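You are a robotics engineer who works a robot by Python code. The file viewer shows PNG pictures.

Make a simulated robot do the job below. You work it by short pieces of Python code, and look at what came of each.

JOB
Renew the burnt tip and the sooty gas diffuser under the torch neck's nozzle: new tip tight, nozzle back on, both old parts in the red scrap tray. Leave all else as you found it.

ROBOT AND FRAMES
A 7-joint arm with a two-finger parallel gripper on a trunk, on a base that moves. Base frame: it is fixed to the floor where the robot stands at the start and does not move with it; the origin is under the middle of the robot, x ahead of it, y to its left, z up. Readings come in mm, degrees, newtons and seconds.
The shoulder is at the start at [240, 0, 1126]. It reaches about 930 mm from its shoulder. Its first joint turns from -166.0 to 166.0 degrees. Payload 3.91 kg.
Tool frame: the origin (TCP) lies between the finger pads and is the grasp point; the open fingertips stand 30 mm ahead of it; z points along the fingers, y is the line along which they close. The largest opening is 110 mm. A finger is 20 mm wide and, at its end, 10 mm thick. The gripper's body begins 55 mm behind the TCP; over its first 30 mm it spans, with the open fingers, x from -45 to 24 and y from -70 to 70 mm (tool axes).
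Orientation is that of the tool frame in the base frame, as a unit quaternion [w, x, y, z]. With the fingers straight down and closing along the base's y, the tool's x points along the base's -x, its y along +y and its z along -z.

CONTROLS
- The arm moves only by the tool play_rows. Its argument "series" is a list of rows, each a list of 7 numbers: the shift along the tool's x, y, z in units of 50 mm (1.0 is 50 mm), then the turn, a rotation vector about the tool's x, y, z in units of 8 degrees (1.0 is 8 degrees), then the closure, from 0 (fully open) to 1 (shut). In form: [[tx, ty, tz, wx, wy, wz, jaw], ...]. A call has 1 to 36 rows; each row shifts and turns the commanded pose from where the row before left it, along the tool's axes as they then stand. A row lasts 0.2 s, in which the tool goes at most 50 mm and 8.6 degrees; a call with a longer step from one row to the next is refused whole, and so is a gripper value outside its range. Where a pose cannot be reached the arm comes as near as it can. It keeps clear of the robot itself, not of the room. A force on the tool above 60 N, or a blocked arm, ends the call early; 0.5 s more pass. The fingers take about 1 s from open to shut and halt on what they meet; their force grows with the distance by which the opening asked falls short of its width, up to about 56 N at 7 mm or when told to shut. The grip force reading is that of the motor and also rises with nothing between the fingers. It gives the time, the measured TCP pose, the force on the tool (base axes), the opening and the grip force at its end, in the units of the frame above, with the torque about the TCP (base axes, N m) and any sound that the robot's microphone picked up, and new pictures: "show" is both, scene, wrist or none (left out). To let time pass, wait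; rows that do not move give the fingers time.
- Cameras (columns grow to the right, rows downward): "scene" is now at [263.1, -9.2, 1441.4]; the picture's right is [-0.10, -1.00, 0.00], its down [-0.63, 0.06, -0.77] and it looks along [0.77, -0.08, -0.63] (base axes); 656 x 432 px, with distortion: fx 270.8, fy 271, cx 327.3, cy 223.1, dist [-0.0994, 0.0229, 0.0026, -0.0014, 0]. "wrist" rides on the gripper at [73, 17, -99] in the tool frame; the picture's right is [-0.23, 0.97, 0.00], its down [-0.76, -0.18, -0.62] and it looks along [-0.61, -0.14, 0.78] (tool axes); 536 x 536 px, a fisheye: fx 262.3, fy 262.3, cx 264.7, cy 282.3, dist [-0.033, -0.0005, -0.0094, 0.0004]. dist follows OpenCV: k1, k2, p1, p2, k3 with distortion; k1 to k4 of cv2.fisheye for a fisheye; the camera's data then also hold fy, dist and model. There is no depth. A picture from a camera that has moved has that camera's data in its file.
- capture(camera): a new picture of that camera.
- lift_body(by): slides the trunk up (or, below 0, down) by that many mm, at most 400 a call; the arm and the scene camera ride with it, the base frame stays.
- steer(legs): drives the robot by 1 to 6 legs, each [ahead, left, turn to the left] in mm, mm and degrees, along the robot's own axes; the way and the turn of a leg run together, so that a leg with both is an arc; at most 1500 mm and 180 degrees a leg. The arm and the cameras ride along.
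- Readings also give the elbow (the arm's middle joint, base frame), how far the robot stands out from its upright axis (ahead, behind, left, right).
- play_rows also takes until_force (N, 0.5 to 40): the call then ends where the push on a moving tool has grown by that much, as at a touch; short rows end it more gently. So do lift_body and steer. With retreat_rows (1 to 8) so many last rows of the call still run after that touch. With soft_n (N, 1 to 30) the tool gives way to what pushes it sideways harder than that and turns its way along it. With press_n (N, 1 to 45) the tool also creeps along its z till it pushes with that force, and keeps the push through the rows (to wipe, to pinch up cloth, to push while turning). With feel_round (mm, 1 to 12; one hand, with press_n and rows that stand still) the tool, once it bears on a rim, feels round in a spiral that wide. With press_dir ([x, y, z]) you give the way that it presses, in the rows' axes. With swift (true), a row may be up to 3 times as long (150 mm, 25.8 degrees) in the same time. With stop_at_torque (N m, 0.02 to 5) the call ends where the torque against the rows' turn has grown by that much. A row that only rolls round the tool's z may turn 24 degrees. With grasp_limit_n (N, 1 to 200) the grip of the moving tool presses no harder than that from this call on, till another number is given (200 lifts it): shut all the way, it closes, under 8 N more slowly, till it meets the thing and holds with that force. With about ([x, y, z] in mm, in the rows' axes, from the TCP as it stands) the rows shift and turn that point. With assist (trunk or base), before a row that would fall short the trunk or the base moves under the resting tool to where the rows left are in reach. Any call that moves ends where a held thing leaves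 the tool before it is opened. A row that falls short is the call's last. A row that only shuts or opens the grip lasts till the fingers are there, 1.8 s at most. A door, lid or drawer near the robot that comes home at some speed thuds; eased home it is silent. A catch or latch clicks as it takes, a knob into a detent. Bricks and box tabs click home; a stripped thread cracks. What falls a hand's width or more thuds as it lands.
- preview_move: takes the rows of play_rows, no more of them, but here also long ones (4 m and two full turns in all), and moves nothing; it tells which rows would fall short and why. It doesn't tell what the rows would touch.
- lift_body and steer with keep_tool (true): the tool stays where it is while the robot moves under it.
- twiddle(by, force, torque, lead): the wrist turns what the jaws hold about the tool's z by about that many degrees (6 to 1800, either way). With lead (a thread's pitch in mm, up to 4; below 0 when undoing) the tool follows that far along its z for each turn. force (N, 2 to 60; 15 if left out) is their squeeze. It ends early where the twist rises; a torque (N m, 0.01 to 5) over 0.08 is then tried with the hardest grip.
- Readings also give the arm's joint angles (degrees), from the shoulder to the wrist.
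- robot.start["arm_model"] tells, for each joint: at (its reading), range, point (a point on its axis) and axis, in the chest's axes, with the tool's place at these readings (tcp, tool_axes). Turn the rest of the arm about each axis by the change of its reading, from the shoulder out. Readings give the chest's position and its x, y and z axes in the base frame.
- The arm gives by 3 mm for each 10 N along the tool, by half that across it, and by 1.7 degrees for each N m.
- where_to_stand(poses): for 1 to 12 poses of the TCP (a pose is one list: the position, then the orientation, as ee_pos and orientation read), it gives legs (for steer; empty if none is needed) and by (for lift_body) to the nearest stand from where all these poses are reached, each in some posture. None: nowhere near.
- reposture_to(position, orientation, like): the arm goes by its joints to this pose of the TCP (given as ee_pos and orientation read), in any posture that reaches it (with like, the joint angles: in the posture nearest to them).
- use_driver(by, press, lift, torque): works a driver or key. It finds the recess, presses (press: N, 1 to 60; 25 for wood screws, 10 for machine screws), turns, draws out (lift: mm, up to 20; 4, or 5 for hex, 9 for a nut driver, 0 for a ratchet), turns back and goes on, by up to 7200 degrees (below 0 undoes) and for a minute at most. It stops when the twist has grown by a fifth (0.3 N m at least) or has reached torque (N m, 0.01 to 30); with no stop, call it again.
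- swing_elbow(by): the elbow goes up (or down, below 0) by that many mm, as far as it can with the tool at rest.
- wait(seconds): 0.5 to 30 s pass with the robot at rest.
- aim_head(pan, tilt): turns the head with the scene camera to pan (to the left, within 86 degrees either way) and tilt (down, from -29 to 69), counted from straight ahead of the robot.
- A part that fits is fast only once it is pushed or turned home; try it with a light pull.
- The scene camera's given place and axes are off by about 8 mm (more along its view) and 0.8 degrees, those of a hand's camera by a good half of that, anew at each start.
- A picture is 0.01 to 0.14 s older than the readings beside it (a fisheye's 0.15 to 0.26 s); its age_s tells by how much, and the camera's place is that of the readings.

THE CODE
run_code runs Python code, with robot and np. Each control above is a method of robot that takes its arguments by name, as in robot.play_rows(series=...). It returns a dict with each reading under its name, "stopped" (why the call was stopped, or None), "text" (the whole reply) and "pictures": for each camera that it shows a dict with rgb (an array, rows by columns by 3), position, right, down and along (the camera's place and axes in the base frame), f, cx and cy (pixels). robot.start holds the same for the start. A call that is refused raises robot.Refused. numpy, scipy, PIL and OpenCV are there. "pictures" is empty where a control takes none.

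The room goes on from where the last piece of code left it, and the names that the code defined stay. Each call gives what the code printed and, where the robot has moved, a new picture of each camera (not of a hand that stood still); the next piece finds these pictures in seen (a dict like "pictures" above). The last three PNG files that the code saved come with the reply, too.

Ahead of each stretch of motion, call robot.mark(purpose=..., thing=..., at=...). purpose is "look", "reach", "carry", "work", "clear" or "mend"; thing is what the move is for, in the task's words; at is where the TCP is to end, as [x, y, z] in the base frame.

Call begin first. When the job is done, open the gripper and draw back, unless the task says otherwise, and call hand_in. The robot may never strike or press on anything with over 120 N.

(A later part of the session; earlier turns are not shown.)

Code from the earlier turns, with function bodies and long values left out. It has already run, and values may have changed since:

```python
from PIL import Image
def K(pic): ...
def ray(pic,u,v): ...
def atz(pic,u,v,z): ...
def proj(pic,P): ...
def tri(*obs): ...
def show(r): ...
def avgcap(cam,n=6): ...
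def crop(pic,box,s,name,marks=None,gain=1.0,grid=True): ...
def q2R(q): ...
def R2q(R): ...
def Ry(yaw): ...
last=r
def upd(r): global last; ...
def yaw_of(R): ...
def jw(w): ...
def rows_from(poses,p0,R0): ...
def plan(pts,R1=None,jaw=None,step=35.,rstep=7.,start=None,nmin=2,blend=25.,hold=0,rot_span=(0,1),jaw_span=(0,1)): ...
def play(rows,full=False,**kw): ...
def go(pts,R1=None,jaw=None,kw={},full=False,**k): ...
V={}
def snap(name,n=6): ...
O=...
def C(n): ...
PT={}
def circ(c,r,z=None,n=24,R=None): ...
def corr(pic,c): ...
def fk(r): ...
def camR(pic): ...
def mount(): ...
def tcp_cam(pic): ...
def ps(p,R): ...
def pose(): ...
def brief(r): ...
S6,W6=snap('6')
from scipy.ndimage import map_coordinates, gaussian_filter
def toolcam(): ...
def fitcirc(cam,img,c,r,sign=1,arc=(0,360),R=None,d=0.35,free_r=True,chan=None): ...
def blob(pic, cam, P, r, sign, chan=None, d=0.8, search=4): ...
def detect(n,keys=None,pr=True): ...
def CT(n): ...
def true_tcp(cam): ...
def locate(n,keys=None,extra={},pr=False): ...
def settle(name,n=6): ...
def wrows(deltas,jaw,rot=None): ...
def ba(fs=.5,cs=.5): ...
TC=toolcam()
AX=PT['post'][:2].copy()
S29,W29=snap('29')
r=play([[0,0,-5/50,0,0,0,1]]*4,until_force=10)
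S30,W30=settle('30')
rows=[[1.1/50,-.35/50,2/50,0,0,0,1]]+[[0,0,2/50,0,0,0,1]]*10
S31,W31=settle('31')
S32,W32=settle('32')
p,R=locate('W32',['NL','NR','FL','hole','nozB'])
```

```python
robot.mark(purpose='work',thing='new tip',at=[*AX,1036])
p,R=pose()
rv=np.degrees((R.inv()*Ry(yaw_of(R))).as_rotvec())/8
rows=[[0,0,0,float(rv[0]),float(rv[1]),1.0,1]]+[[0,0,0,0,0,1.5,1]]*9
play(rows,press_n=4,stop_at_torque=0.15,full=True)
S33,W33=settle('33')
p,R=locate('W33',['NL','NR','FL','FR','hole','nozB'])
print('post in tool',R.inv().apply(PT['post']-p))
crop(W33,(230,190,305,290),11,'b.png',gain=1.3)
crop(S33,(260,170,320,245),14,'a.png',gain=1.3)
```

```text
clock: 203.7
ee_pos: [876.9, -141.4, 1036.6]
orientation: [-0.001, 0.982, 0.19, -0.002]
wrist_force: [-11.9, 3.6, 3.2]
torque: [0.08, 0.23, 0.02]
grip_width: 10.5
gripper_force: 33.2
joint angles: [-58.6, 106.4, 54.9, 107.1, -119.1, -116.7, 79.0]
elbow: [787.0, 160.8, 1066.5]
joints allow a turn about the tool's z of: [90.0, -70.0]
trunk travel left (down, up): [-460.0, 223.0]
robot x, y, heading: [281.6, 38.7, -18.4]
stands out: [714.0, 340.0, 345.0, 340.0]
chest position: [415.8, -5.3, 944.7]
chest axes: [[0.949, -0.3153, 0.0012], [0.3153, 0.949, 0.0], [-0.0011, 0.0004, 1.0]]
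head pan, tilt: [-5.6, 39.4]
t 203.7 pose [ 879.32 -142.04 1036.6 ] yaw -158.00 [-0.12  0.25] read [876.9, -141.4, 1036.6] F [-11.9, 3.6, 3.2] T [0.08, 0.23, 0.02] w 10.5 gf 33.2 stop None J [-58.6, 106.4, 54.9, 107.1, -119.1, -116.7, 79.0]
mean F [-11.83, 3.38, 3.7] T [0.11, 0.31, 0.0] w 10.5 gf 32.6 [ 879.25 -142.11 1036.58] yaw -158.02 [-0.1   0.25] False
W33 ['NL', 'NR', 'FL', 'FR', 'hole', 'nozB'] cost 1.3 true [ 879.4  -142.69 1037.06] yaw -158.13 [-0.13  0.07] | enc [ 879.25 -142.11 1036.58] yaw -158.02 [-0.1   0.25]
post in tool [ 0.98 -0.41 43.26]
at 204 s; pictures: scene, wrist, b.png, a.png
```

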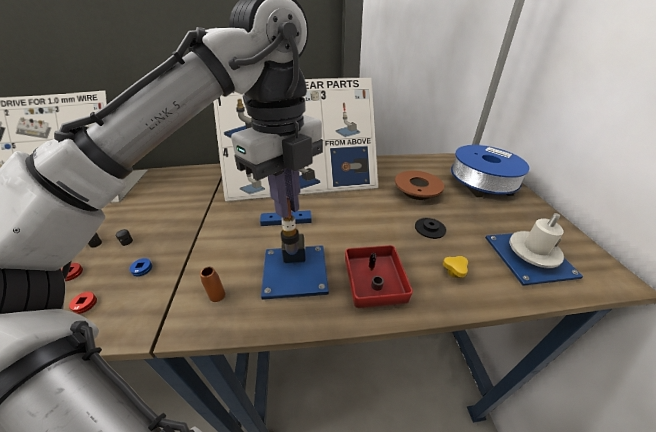

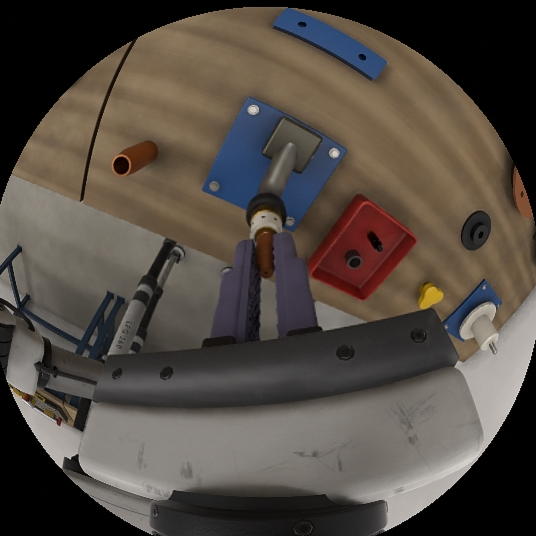

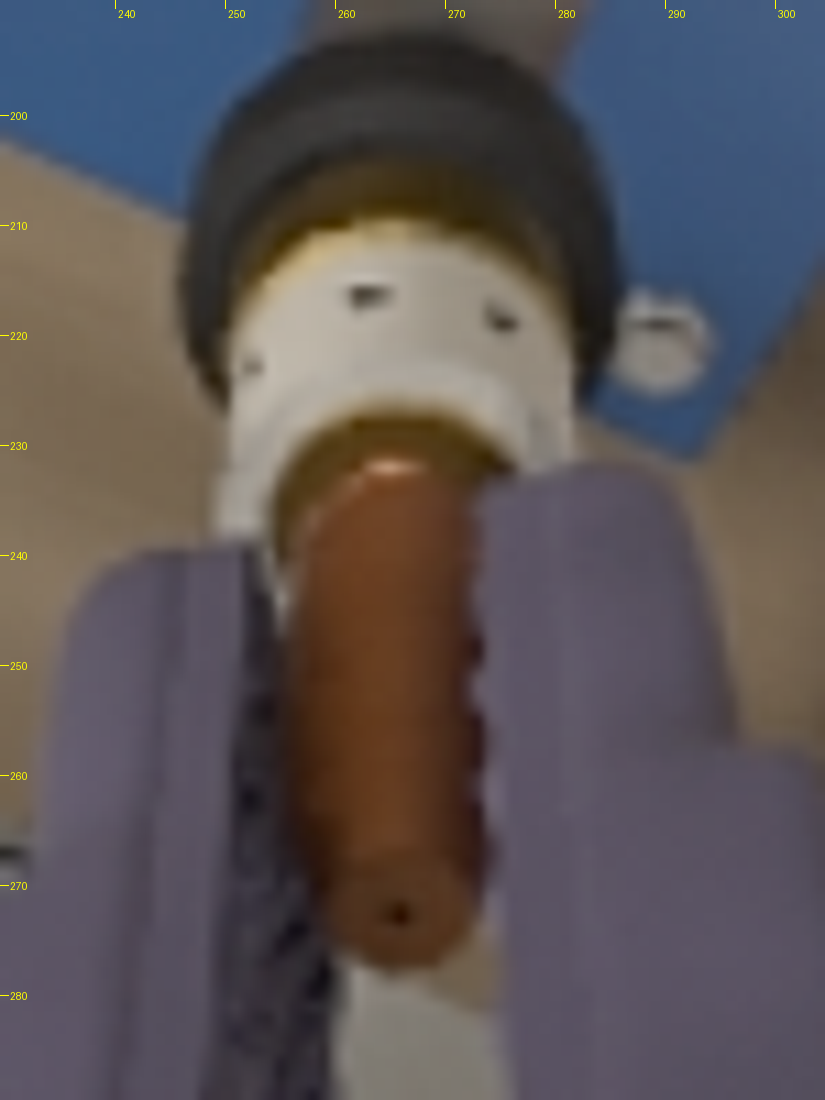

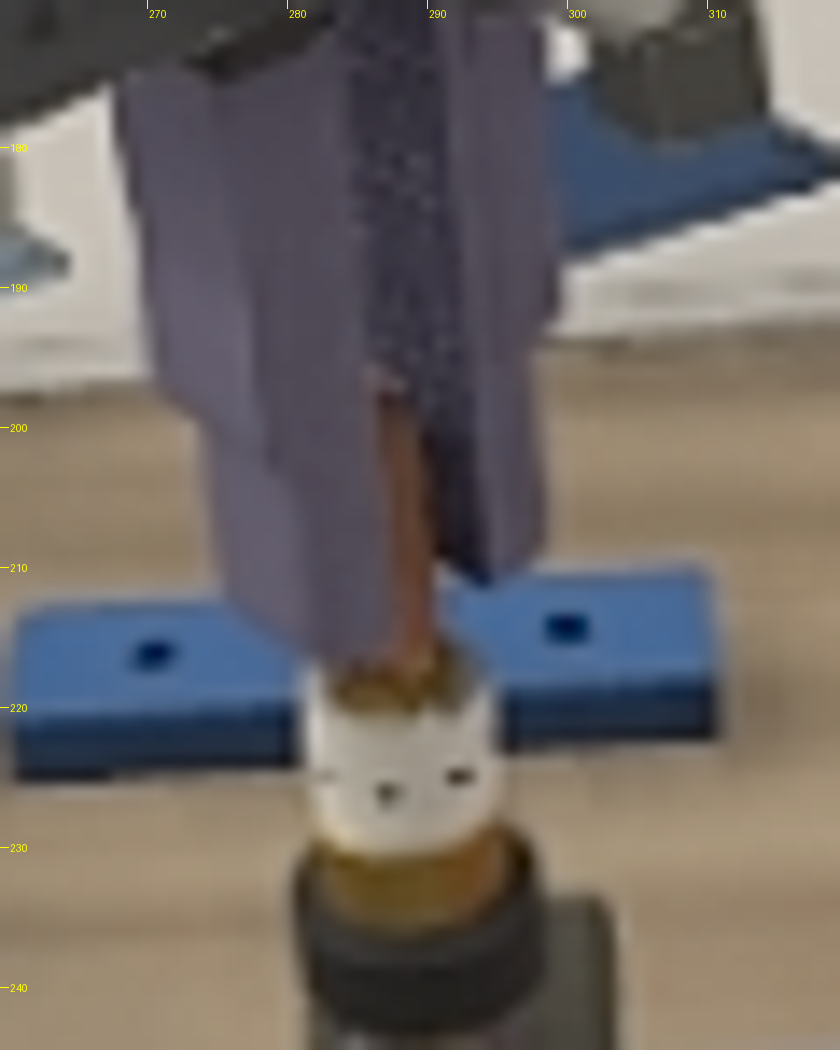

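```python
robot.mark(purpose='work',thing='new tip',at=[*AX,1032])
play(wrows([[-1.4,1.0,0]],1))
r=upd(robot.twiddle(by=720,force=20,torque=0.3,lead=1.25)); print(r['text']); brief(r)
S34,W34=snap('34')
p,R=locate('W34',['NL','NR','FL','FR','hole','nozB'])
print('post in tool',R.inv().apply(PT['post']-p))
M=[[*AX,z] for z in (1024.5,1029.5)]
crop(W34,(230,190,305,290),11,'b.png',gain=1.3,marks=proj(CT('W34'),M))
crop(S34,(260,170,320,245),14,'a.png',gain=1.3)
```

```text
t 204.8 pose [ 879.35 -141.98 1036.56] yaw -158.08 [-0.15  0.17] read [876.9, -141.4, 1036.6] F [-9.3, 2.5, 4.7] T [0.0, 0.04, 0.03] w 10.5 gf 33.4 stop None J [-60.4, 108.8, 56.4, 107.1, -120.6, -114.1, 80.7]
clock: 267.5
ee_pos: [878.6, -139.8, 1034.9]
orientation: [-0.001, 0.945, -0.327, 0.0]
wrist_force: [-0.4, 0.0, -0.3]
mean force: [0.6, -0.72, -1.36]
torque: [0.0, -0.01, 0.0]
grip_width: 38.8
gripper_force: 0.1
joint angles: [-59.8, 107.3, 55.8, 107.6, -119.4, -115.0, 140.0]
elbow: [783.2, 164.6, 1073.6]
trunk travel left (down, up): [-462.0, 221.0]
robot x, y, heading: [281.6, 38.7, -18.4]
stands out: [712.0, 340.0, 346.0, 340.0]
chest position: [415.9, -5.5, 946.1]
chest axes: [[0.949, -0.3153, -0.0001], [0.3153, 0.949, 0.0], [0.0001, 0.0, 1.0]]
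head pan, tilt: [-5.6, 39.4]
fingers rolled: 720.0
strokes: 8
t 267.5 pose [ 880.68 -141.01 1034.78] yaw 141.86 [0.24 0.17] read [878.6, -139.8, 1034.9] F [-0.4, 0.0, -0.3] T [0.0, -0.01, 0.0] w 38.8 gf 0.1 stop None J [-59.8, 107.3, 55.8, 107.6, -119.4, -115.0, 140.0]
W34 ['NR', 'FL', 'FR', 'hole', 'nozB'] cost 3.0 true [ 880.3  -142.74 1035.4 ] yaw 141.79 [0.07 0.01] | enc [ 880.68 -141.01 1034.78] yaw 141.86 [0.24 0.17]
post in tool [-0.75 -0.47 41.6 ]
at 268 s; pictures: scene, wrist, b.png, a.png
```

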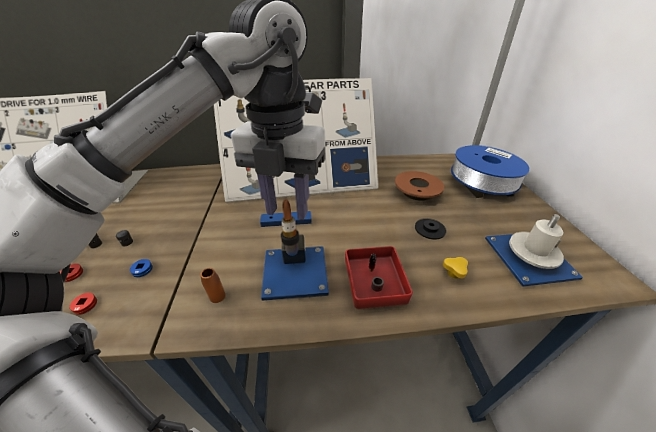

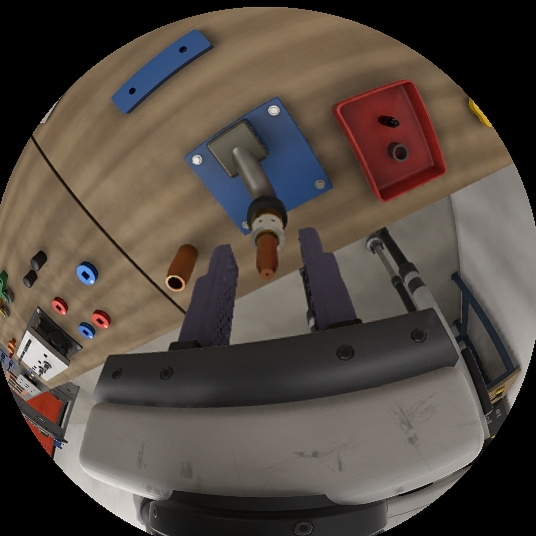

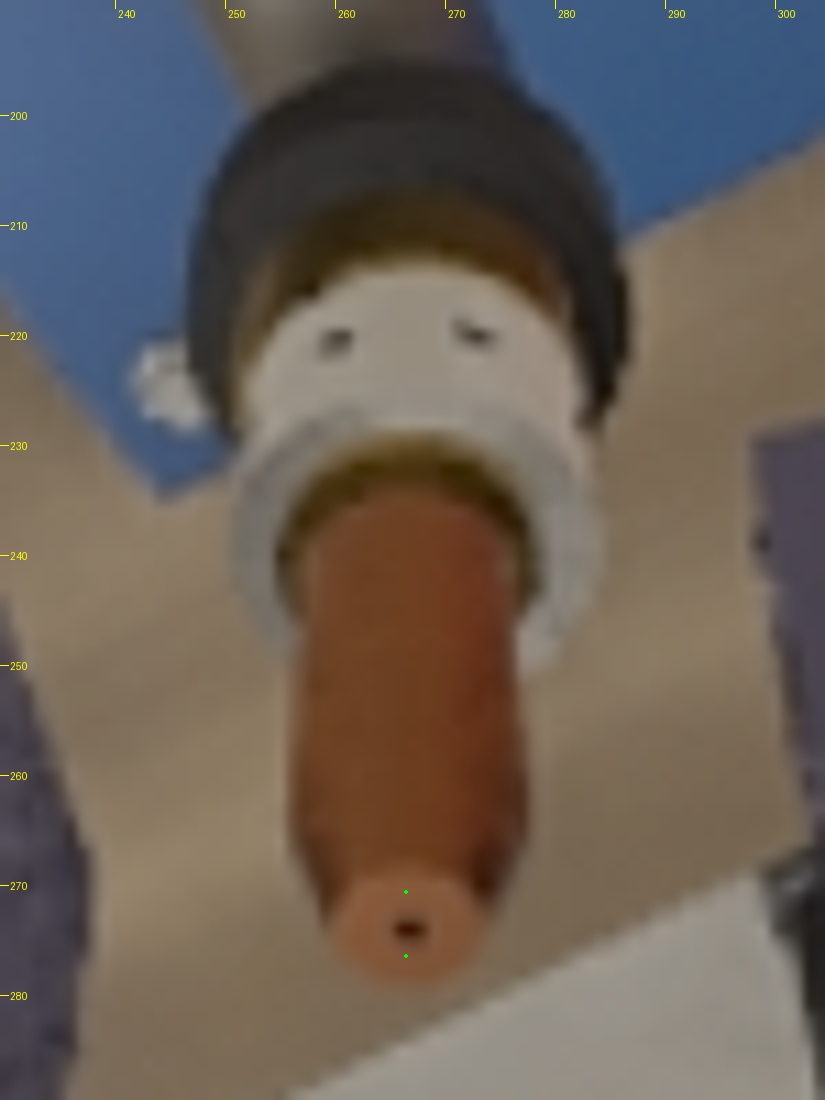

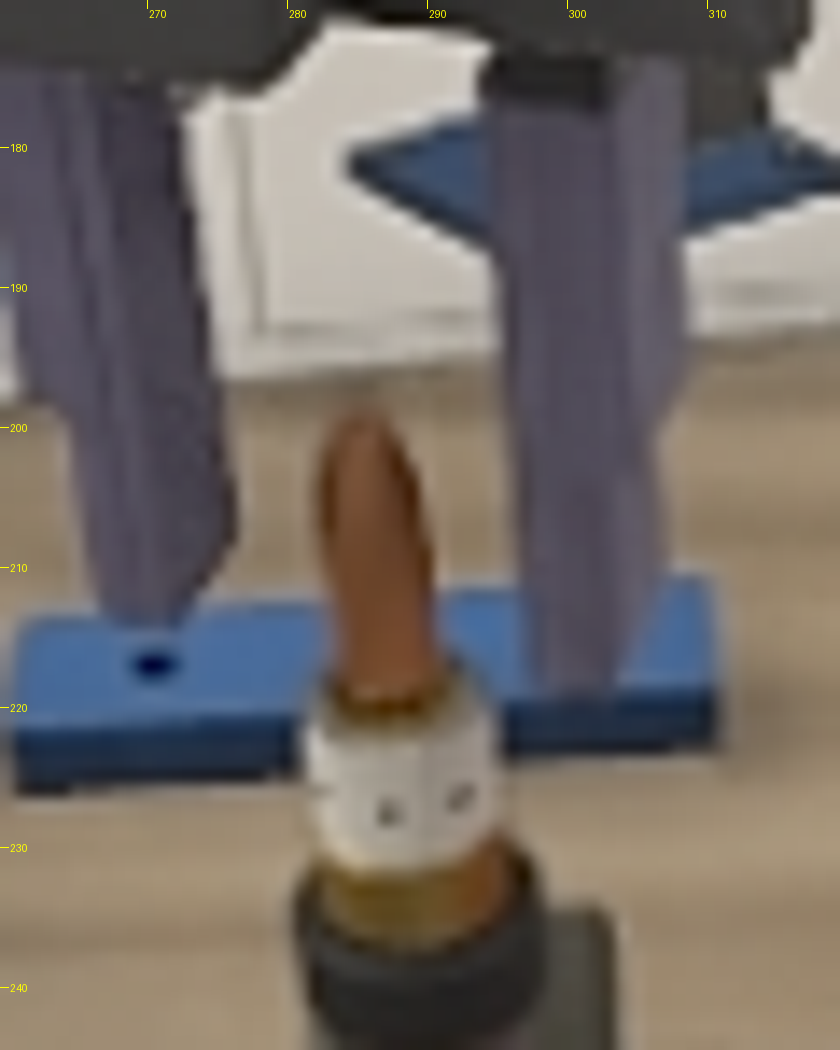

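```python
robot.mark(purpose='work',thing='new tip',at=[*AX,1032])
r=upd(robot.twiddle(by=1080,force=20,torque=0.35,lead=1.25)); print(r['text']); brief(r)
S35,W35=snap('35')
p,R=locate('W35',['NL','NR','FL','FR','hole','nozB'])
print('post in tool',R.inv().apply(PT['post']-p))
crop(W35,(230,190,305,290),11,'b.png',gain=1.3,marks=proj(CT('W35'),M))
crop(S35,(260,170,320,245),14,'a.png',gain=1.3)
```

```text
clock: 331.7
ee_pos: [878.5, -139.9, 1034.7]
orientation: [0.0, 0.989, -0.149, 0.002]
wrist_force: [0.7, -0.1, 0.9]
mean force: [0.28, 0.33, -0.19]
torque: [-0.01, 0.03, 0.05]
grip_width: 18.6
gripper_force: 0.2
joint angles: [-59.1, 106.2, 54.9, 107.7, -118.7, -116.1, 118.4]
elbow: [786.9, 162.3, 1066.9]
trunk travel left (down, up): [-461.0, 222.0]
robot x, y, heading: [281.6, 38.7, -18.4]
stands out: [723.0, 340.0, 347.0, 340.0]
chest position: [415.9, -5.5, 945.6]
chest axes: [[0.949, -0.3153, 0.0], [0.3153, 0.949, 0.0], [0.0, 0.0, 1.0]]
head pan, tilt: [-5.6, 39.4]
fingers rolled: 620.0
strokes: 13
stopped: it turns too hard, or the strokes slip, at about 0.30 N m
t 331.7 pose [ 880.13 -142.37 1033.55] yaw 162.82 [ 0.12 -0.16] read [878.5, -139.9, 1034.7] F [0.7, -0.1, 0.9] T [-0.01, 0.03, 0.05] w 18.6 gf 0.2 stop it turns too hard, or the strokes slip, at about 0.30 N m J [-59.1, 106.2, 54.9, 107.7, -118.7, -116.1, 118.4]
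W35 ['NL', 'NR', 'FL', 'FR', 'hole', 'nozB'] cost 2.8 true [ 880.84 -142.84 1035.  ] yaw 162.77 [ 0.14 -0.15] | enc [ 880.13 -142.37 1033.55] yaw 162.82 [ 0.12 -0.16]
post in tool [-1.16 -0.74 41.2 ]
at 332 s; pictures: scene, wrist, b.png, a.png
```

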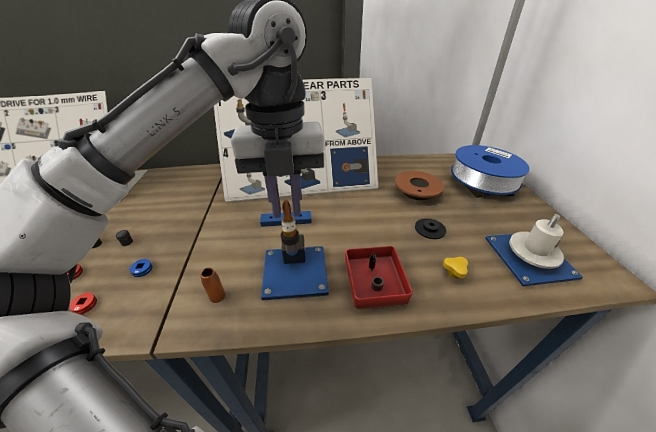

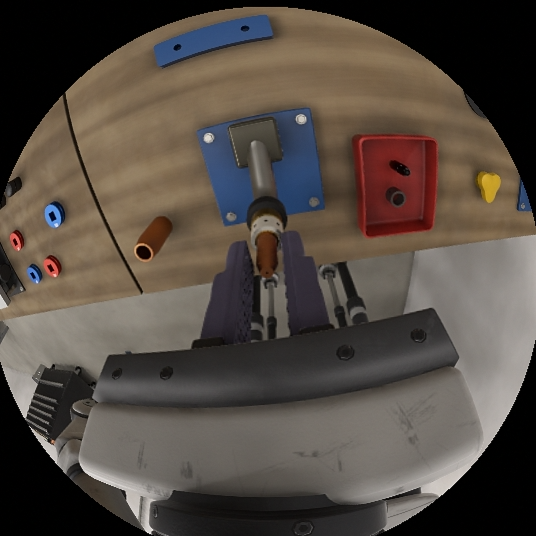

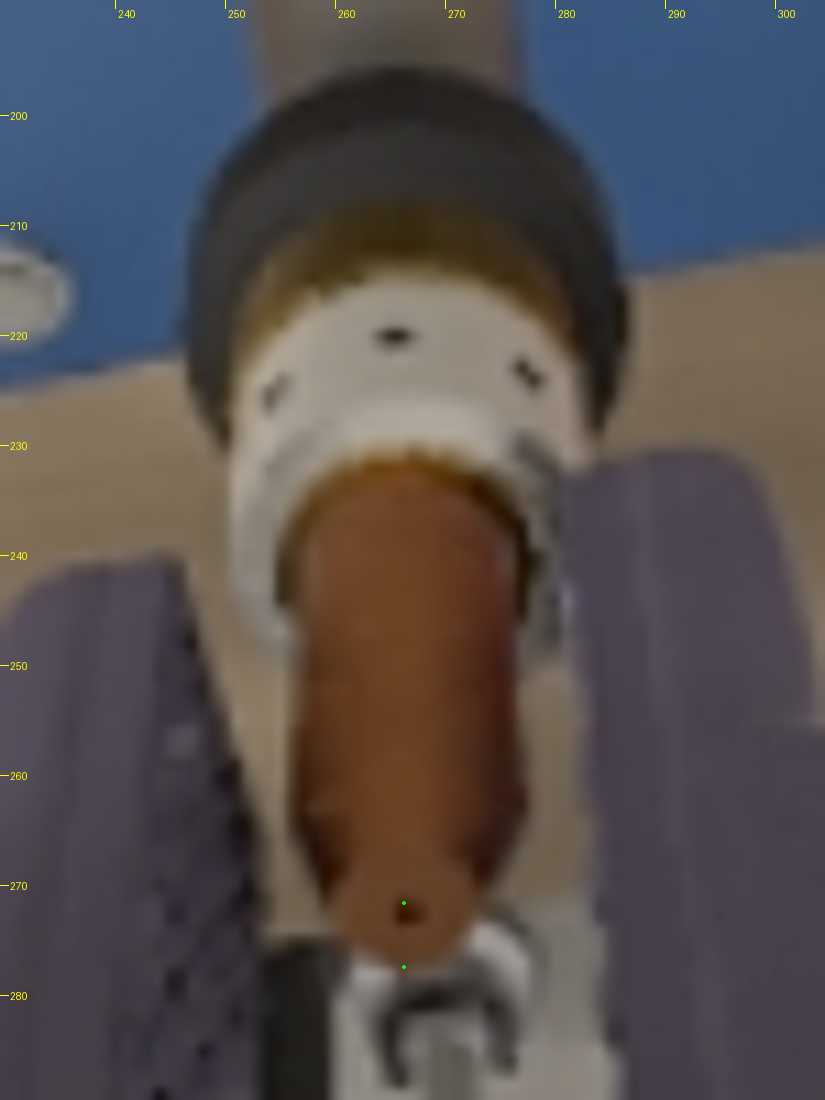

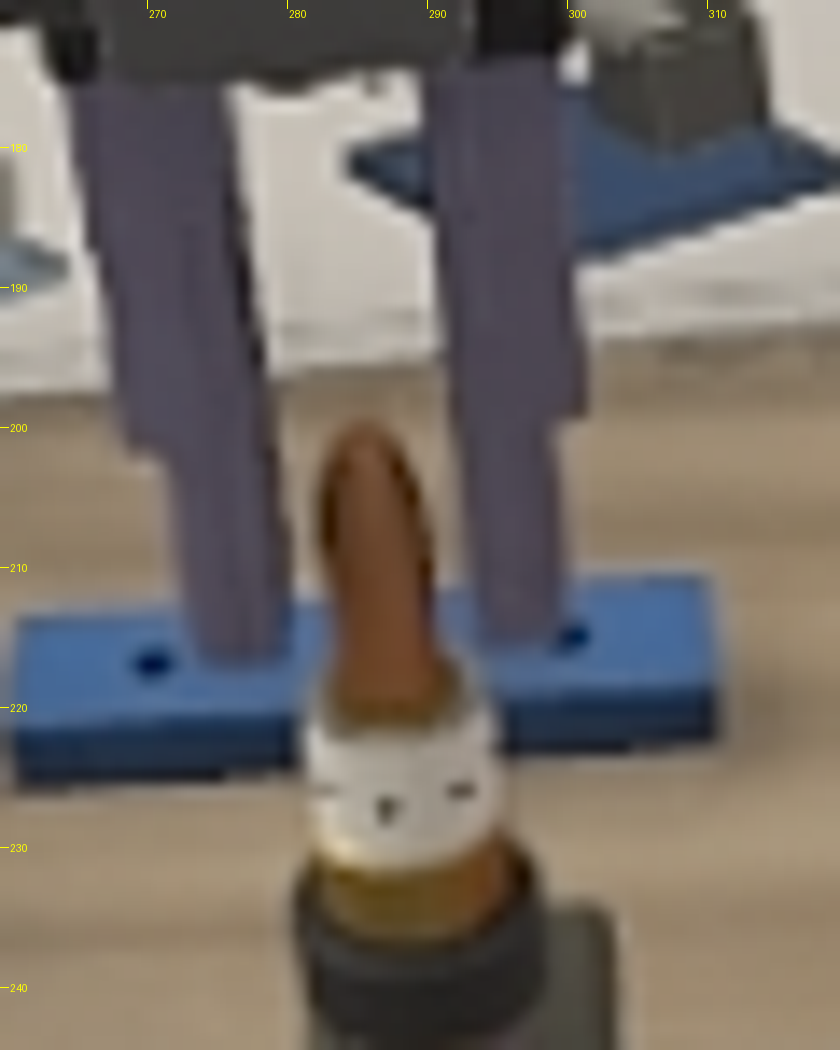

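```python
robot.mark(purpose='work',thing='new tip',at=[*AX,1033])
play([[0,0,0,0,0,0,1]],grasp_limit_n=200)
play([[0,0,0,0,0,1.5/8,1]]*14,stop_at_torque=0.38,full=True)
S36,W36=snap('36')
crop(W36,(230,190,305,290),9,'b.png',gain=1.3)
```

```text
t 332.3 pose [ 880.19 -142.36 1033.55] yaw 162.88 [ 0.12 -0.17] read [878.6, -139.8, 1034.8] F [-0.8, -0.7, 0.3] T [0.0, 0.0, 0.04] w 10.0 gf 55.8 stop None J [-59.1, 106.2, 54.9, 107.7, -118.7, -116.1, 118.3]
clock: 335.4
ee_pos: [878.4, -139.8, 1034.8]
orientation: [0.0, 0.946, -0.324, 0.003]
wrist_force: [0.5, 0.9, 2.6]
torque: [0.0, 0.0, 0.17]
grip_width: 10.2
gripper_force: 56.2
joint angles: [-61.5, 109.4, 57.1, 107.7, -120.7, -112.6, 141.1]
elbow: [774.9, 167.2, 1085.6]
joints allow a turn about the tool's z of: [30.0, -60.0]
trunk travel left (down, up): [-461.0, 222.0]
robot x, y, heading: [281.6, 38.7, -18.4]
stands out: [712.0, 340.0, 345.0, 340.0]
chest position: [416.0, -4.5, 946.3]
chest axes: [[0.949, -0.3153, 0.0002], [0.3153, 0.949, 0.0], [-0.0002, 0.0001, 1.0]]
head pan, tilt: [-5.6, 39.4]
t 335.4 pose [ 879.89 -140.88 1034.82] yaw 142.18 [ 0.26 -0.07] read [878.4, -139.8, 1034.8] F [0.5, 0.9, 2.6] T [0.0, 0.0, 0.17] w 10.2 gf 56.2 stop None J [-61.5, 109.4, 57.1, 107.7, -120.7, -112.6, 141.1]
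at 335 s; pictures: scene, wrist, b.png
```

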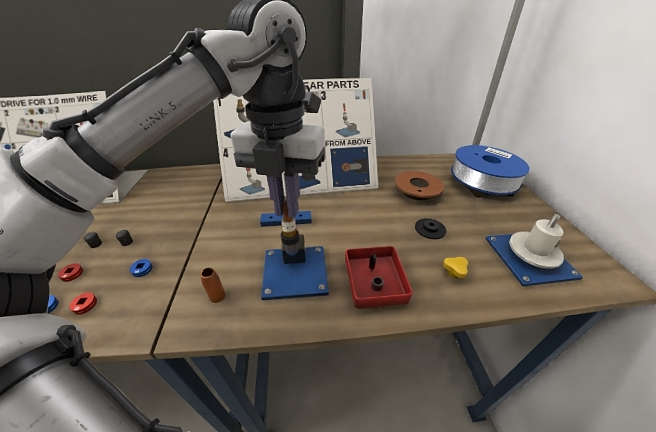

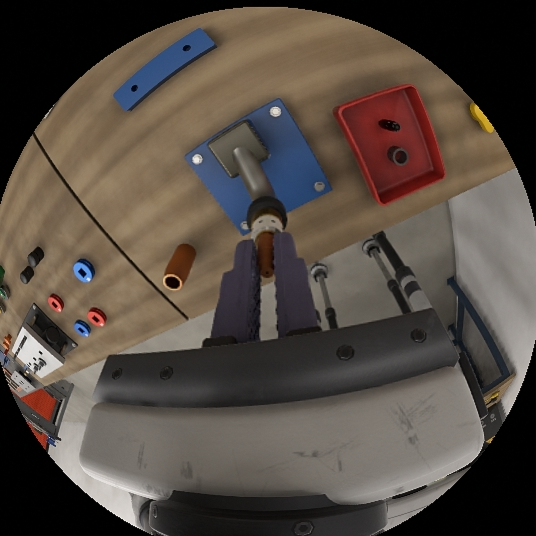

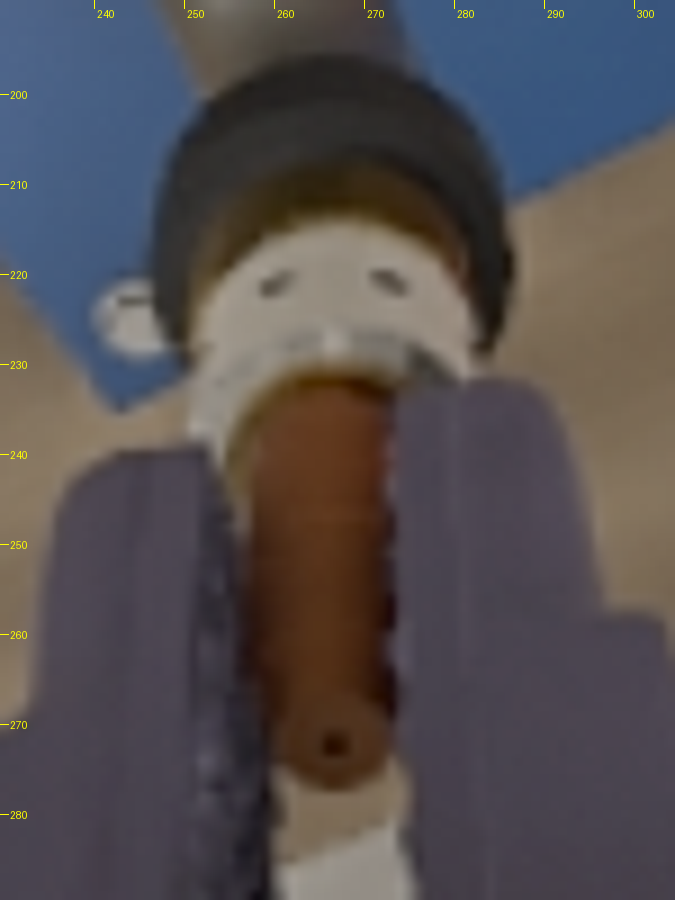

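```python
r=upd(robot.wait(seconds=0.5)); print(r['torque'],r.get('mean force'))
t0=r['torque'][2]
robot.mark(purpose='work',thing='new tip',at=[*AX,1034])
play([[0,0,0,0,0,1.5/8,1]]*7,stop_at_torque=float(max(0.05,0.26-t0)),full=True)
```

```text
[0.01, 0.0, 0.12] [0.19, 0.03, 2.32]
clock: 338.7
ee_pos: [878.5, -139.8, 1034.8]
orientation: [0.001, 0.912, -0.411, 0.002]
wrist_force: [-3.8, -4.1, 0.0]
torque: [0.09, -0.01, 0.19]
grip_width: 9.6
gripper_force: 55.8
joint angles: [-62.0, 110.2, 57.6, 107.6, -121.3, -111.8, 152.4]
elbow: [771.1, 168.7, 1088.0]
joints allow a turn about the tool's z of: [20.0, -50.0]
trunk travel left (down, up): [-461.0, 222.0]
robot x, y, heading: [281.6, 38.7, -18.4]
stands out: [702.0, 340.0, 345.0, 340.0]
chest position: [415.8, -4.7, 946.2]
chest axes: [[0.949, -0.3154, 0.0003], [0.3154, 0.949, 0.0003], [-0.0004, -0.0002, 1.0]]
head pan, tilt: [-5.6, 39.4]
t 338.7 pose [ 879.7  -141.13 1034.81] yaw 131.57 [ 0.1  -0.11] read [878.5, -139.8, 1034.8] F [-3.8, -4.1, 0.0] T [0.09, -0.01, 0.19] w 9.6 gf 55.8 stop None J [-62.0, 110.2, 57.6, 107.6, -121.3, -111.8, 152.4]
at 339 s; pictures: scene, wrist
```

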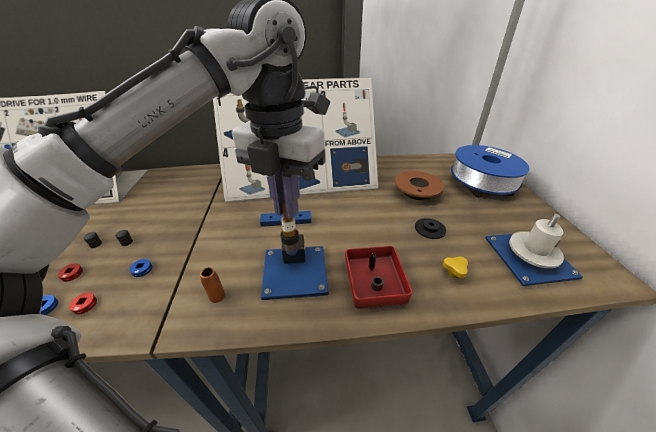

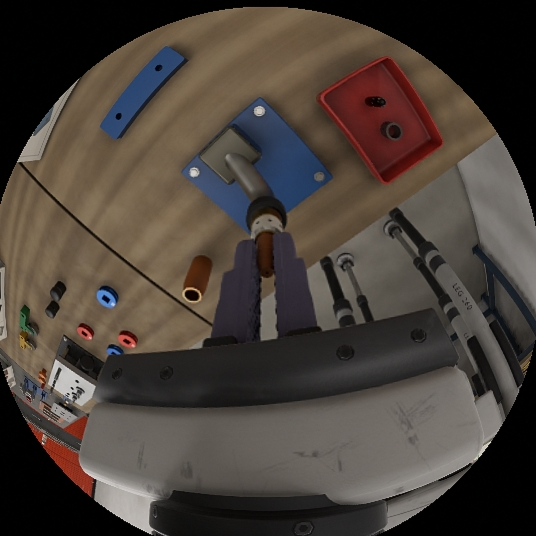

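```python
S37,W37=snap('37',12)
ims=[]
for W in (W35,W36,W37):
    a=W['rgb'][226:282,250:282].astype(float)[:,:,0]
    hp=a/gaussian_filter(a,1.6)
    ims.append(np.vstack([np.clip((a-np.percentile(a,10))*3,0,255),np.clip(128+(hp-1)*1500,0,255)]))
im=Image.fromarray(np.hstack(ims).astype(np.uint8)); im.resize((im.width*10,im.height*10),Image.BICUBIC).save('a.png')
for n in ('W36','W37'):
    p,R=locate(n,['NL','NR','FL','FR','hole','nozB'])
def tiphole(n,u=266.5,v=272.5):
    a=V[n]['rgb'].astype(float)[:,:,0]; u0,v0=int(round(u)),int(round(v))
    w=a[v0-3:v0+4,u0-3:u0+4]; j,i=np.unravel_index(w.argmin(),w.shape); u0+=i-3; v0+=j-3
    w=a[v0-2:v0+3,u0-2:u0+3]; w=np.clip(np.percentile(w,70)-w,0,None); yy,xx=np.mgrid[-2:3,-2:3]
    return u0+(w*xx).sum()/w.sum(), v0+(w*yy).sum()/w.sum()
for n in ('W32','W33','W34','W35','W36','W37'):
    px=tiphole(n); o,d=ray(CT(n),*px); t=((AX-o[:2])@d[:2])/(d[:2]@d[:2]); print(n,np.round(px,2),o+t*d)
print('tip length over holder',PT['tip'][2]-PT['hole'][2],'post',PT['post'][2])
```

```text
W36 ['NL', 'NR', 'FL', 'FR', 'hole', 'nozB'] cost 16.2 true [ 879.68 -143.11 1034.85] yaw 143.20 [ 0.37 -0.21] | enc [ 879.89 -140.88 1034.82] yaw 142.18 [ 0.26 -0.07]
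W37 ['NR', 'FL', 'FR', 'hole', 'nozB'] cost 3.8 true [ 879.81 -143.1  1035.32] yaw 131.98 [ 0.1  -0.29] | enc [ 879.7  -141.13 1034.81] yaw 131.57 [ 0.1  -0.11]
W32 [265.75 272.05] [ 879.94 -141.97 1029.98]
W33 [265.58 272.63] [ 880.04 -141.83 1030.16]
W34 [266.81 274.16] [ 879.89 -142.03 1027.64]
W35 [266.56 272.53] [ 879.96 -142.06 1025.34]
W36 [266.61 272.31] [ 879.41 -142.44 1025.58]
W37 [266.55 272.33] [ 879.57 -142.17 1025.76]
tip length over holder 30.866078401714958 post 993.8
at 339 s; pictures: a.png
```

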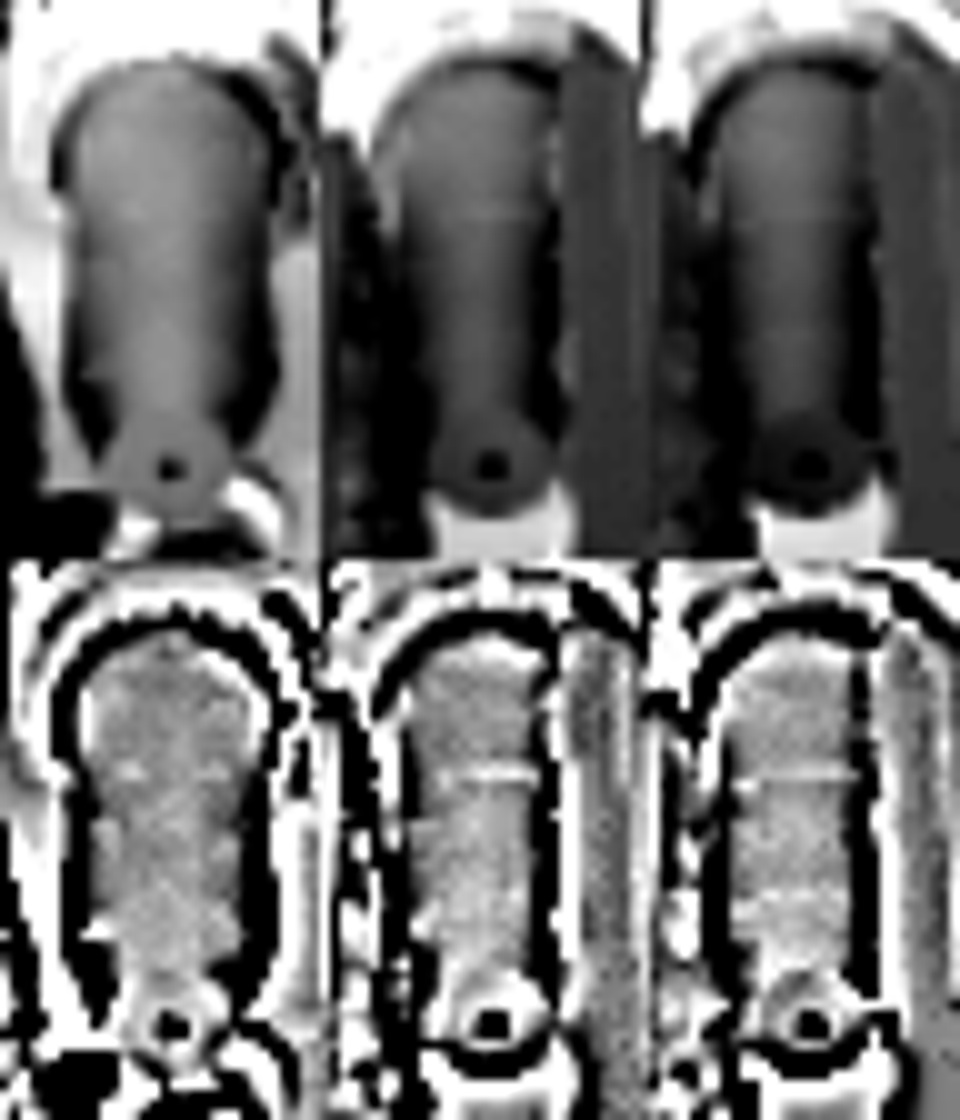

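```python
robot.mark(purpose='work',thing='new tip',at=[*AX,1028])
j=jw(20)
play([[0,0,0,0,0,0,j]]+[[0,0,1.6/50,0,0,-2.5,j]]*4)
play([[0,0,0,0,0,0,1]])
play([[0,0,0,0,0,1.0,1]]*6,stop_at_torque=0.33,full=True)
S38,W38=snap('38')
crop(W38,(230,190,305,290),9,'b.png',gain=1.3)
```

```text
t 341.0 pose [ 878.74 -142.25 1027.39] yaw -148.52 [ 0.04 -0.09] read [878.5, -141.1, 1028.7] F [-1.0, 0.2, -0.1] T [-0.03, -0.01, -0.01] w 19.8 gf 0.0 stop None J [-66.1, 116.0, 61.8, 108.6, -124.8, -105.2, 76.3]
t 341.7 pose [ 878.7  -142.38 1027.5 ] yaw -148.51 [ 0.02 -0.05] read [878.5, -141.3, 1028.8] F [0.7, -1.6, -0.1] T [0.01, 0.02, -0.07] w 10.1 gf 56.1 stop None J [-66.1, 116.1, 61.8, 108.6, -124.8, -105.2, 76.3]
clock: 343.9
ee_pos: [879.0, -140.8, 1029.2]
orientation: [0.0, 0.99, -0.144, 0.001]
wrist_force: [1.4, 3.1, -0.8]
torque: [0.03, 0.01, 0.16]
grip_width: 10.1
gripper_force: 56.0
joint angles: [-62.2, 110.1, 58.2, 108.3, -121.0, -111.2, 120.3]
elbow: [771.7, 174.5, 1087.7]
joints allow a turn about the tool's z of: [50.0, -60.0]
trunk travel left (down, up): [-460.0, 222.0]
robot x, y, heading: [281.6, 38.7, -18.4]
stands out: [723.0, 340.0, 346.0, 340.0]
chest position: [416.1, -4.6, 945.0]
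chest axes: [[0.949, -0.3152, 0.0], [0.3152, 0.949, -0.0003], [0.0001, 0.0003, 1.0]]
head pan, tilt: [-5.6, 39.4]
t 343.9 pose [ 880.1  -141.61 1027.6 ] yaw 163.50 [ 0.13 -0.09] read [879.0, -140.8, 1029.2] F [1.4, 3.1, -0.8] T [0.03, 0.01, 0.16] w 10.1 gf 56.0 stop None J [-62.2, 110.1, 58.2, 108.3, -121.0, -111.2, 120.3]
at 344 s; pictures: scene, wrist, b.png
```

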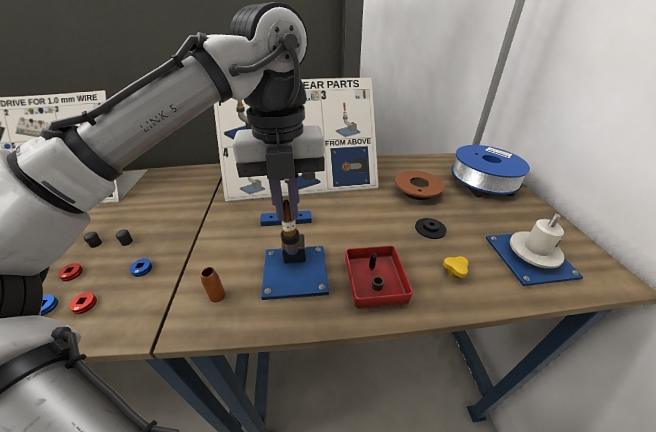

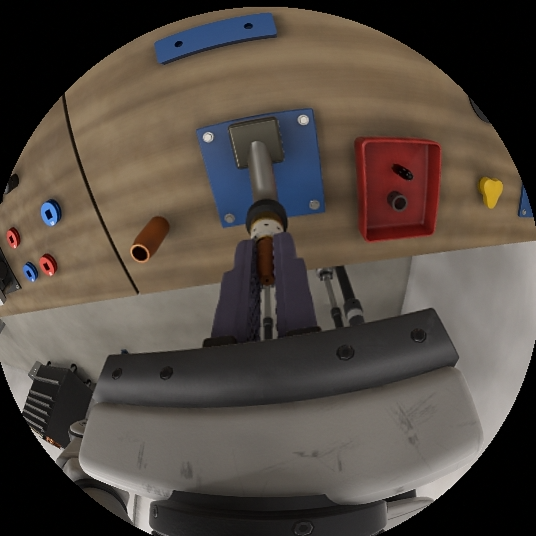

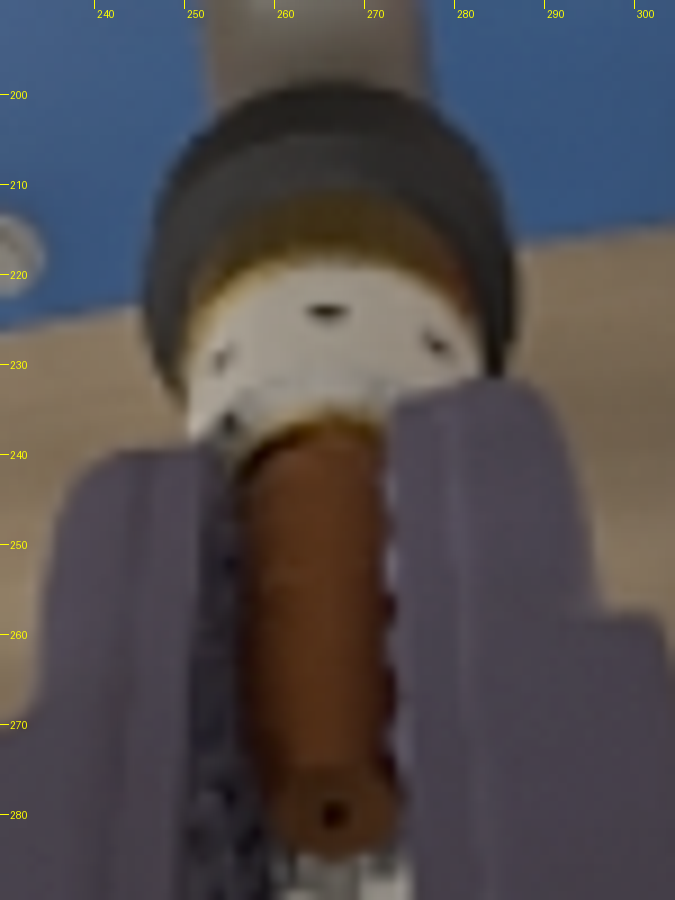

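```python
for k in O:
    for n in ('W36','W37'): O[k].pop(n,None)
robot.mark(purpose='clear',thing='new tip',at=[*AX,1070])
play([[0,0,0,0,0,0,jw(44)]])
Nb=PT['nozB']
robot.mark(purpose='reach',thing='nozzle',at=[Nb[0],Nb[1],889])
p,R=pose()
rows=plan([[p[0],p[1],1082],[Nb[0],Nb[1],1062],[Nb[0],Nb[1],948]],Ry(-85),step=35,rstep=8.4,blend=22,rot_span=(0,.95))
print(len(rows),robot.preview_move(series=rows)['text'])
play(rows,full=True)
S39,W39=settle('39')
p,R=pose()
print(fitcirc(C('W39'),W39['rgb'],Nb,9.25,1,chan=[1,0,0]))
crop(W39,(225,170,310,280),9,'b.png',gain=1.3,marks=proj(C('W39'),np.vstack([circ(Nb,9.25),circ(Nb,14,848.5)])))
crop(S39,(265,190,315,255),16,'a.png',gain=1.3)
```

```text
t 344.8 pose [ 879.02 -143.71 1028.74] yaw 163.34 [0.19 0.1 ] read [877.7, -142.3, 1028.0] F [0.4, 0.2, 0.3] T [-0.02, -0.02, 0.01] w 43.9 gf 0.0 stop None J [-62.1, 110.1, 58.2, 108.4, -121.0, -111.2, 120.3]
18 every row is in reach
clock: 348.8
ee_pos: [902.1, 0.4, 946.5]
orientation: [0.0, 0.675, 0.738, -0.001]
wrist_force: [0.4, 1.2, 0.2]
torque: [0.01, 0.0, 0.0]
grip_width: 43.9
gripper_force: 0.1
joint angles: [-87.7, 111.1, 69.8, 115.6, -118.0, -97.8, 32.9]
elbow: [658.3, 260.8, 1086.8]
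joints allow a turn about the tool's z of: [140.0, 0.0]
trunk travel left (down, up): [-460.0, 222.0]
robot x, y, heading: [281.6, 38.7, -18.4]
stands out: [659.0, 340.0, 406.0, 340.0]
chest position: [416.0, -4.9, 945.5]
chest axes: [[0.949, -0.3153, -0.0001], [0.3153, 0.949, 0.0], [0.0, -0.0001, 1.0]]
head pan, tilt: [-5.6, 39.4]
t 348.8 pose [902.9   0.6 946.9] yaw -84.98 [-0.09 -0.06] read [902.1, 0.4, 946.5] F [0.4, 1.2, 0.2] T [0.01, 0.0, 0.0] w 43.9 gf 0.1 stop None J [-87.7, 111.1, 69.8, 115.6, -118.0, -97.8, 32.9]
mean F [0.14, -0.12, 0.48] T [0.02, -0.02, 0.02] w 43.9 gf 0.0 [902.88   0.55 947.34] yaw -85.02 [-0.07 -0.1 ] False
(array([900.05,   0.16,   9.22]), np.float64(-9.192439273597143))
at 349 s; pictures: scene, wrist, b.png, a.png
```

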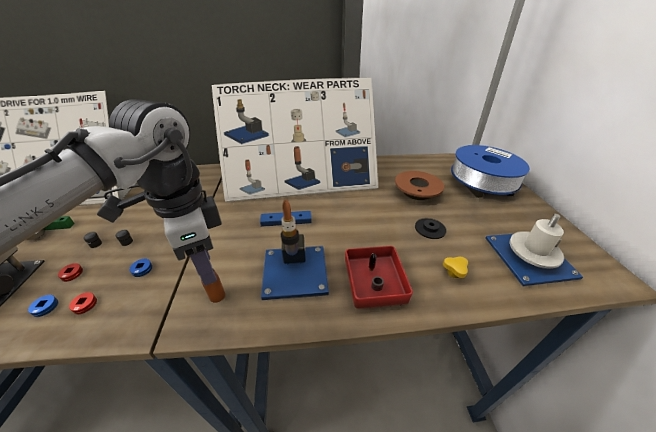

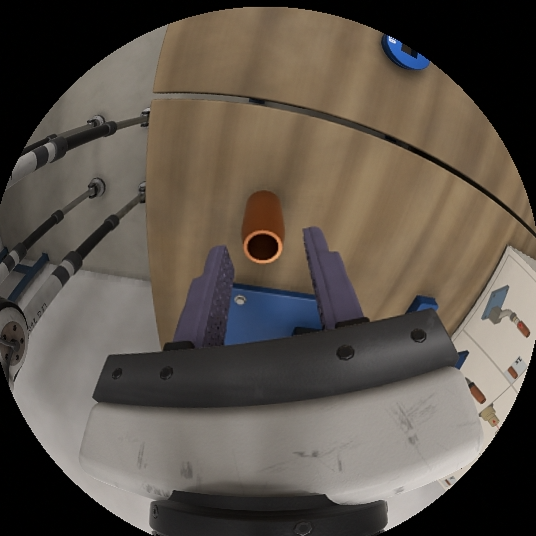

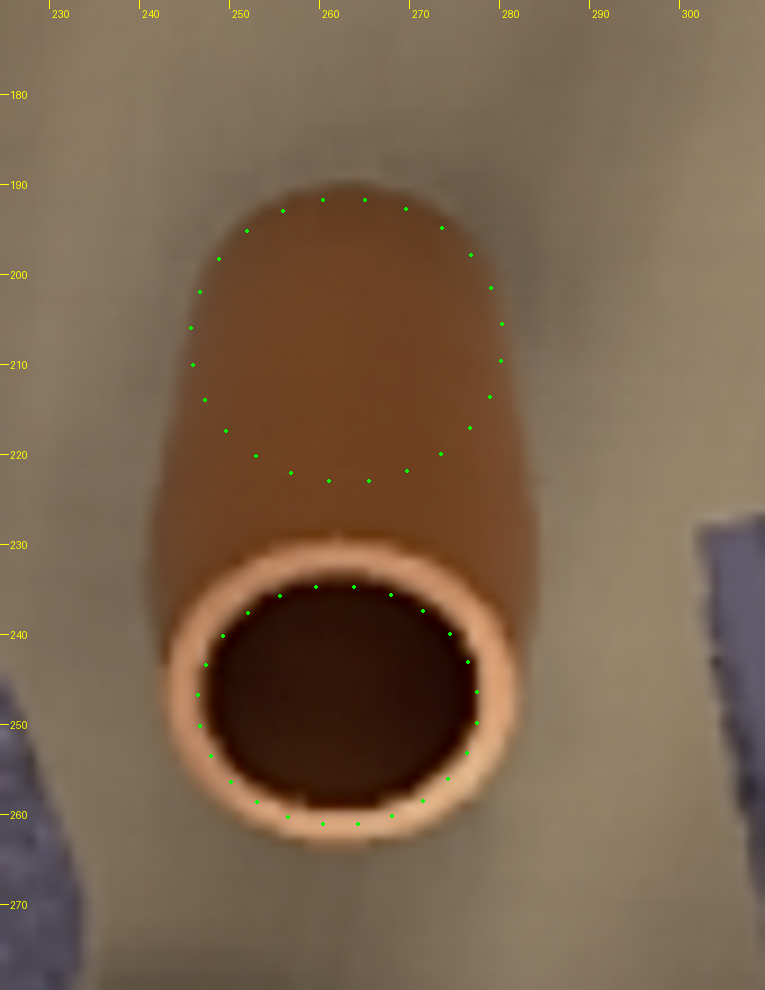

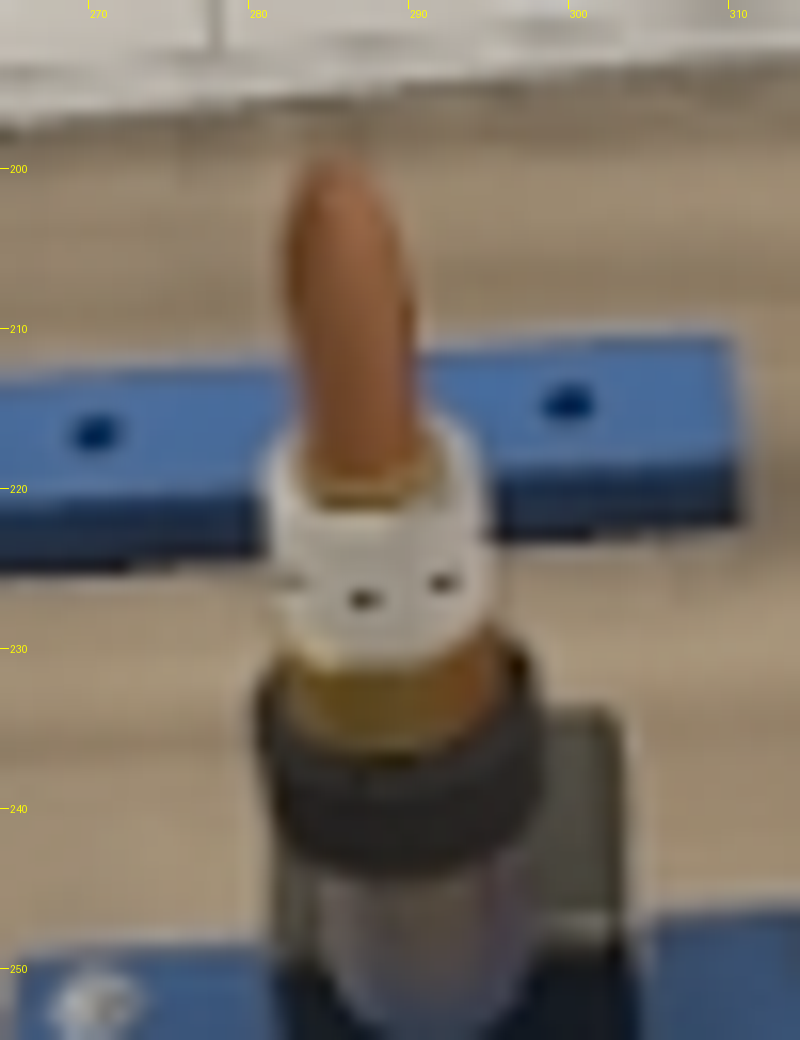

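```python
tgt=[900.0,0.1,889.5]
robot.mark(purpose='reach',thing='nozzle',at=tgt)
rows=plan([tgt],Ry(-85),jaw=jw(38),step=18)+[[0,0,0,0,0,0,1]]
play(rows)
S40,W40=snap('40')
print(fitcirc(TC,W40['rgb'],[0,0,-23],9.3,1),fitcirc(TC,W6['rgb'],[0,0,-23],9.3,1))
NOZ2=pose()
if 26<last['grip_width']<30:
    robot.mark(purpose='carry',thing='nozzle',at=[*AX,1004])
    p,R=pose()
    rows=plan([[p[0],p[1],1094],[*AX,1094],[*AX,1074]],Ry(-70),step=35,blend=50,rot_span=(.3,.9))
    print(len(rows),robot.preview_move(series=rows)['text'])
```

```text
t 351.2 pose [898.73  -0.95 887.53] yaw -85.00 [-0.05 -0.09] read [898.5, -0.7, 888.7] F [0.4, -0.4, 0.3] T [-0.03, -0.02, -0.01] w 28.4 gf 56.2 stop None J [-88.1, 107.4, 75.6, 120.7, -112.5, -92.9, 31.2]
(array([ 0.23, -0.23,  9.23]), np.float64(-5.757446287076414)) (array([-0.54, -0.47,  9.3 ]), np.float64(-5.9593738641673815))
13 would fall short: row 8 (row 8: the arm would meet the robot's body; short by 28.0 mm and 2.0 degrees; another posture of the arm reaches the last pose; with assist the robot looks for a place from which the rows are in reach)
at 351 s; pictures: scene, wrist
```

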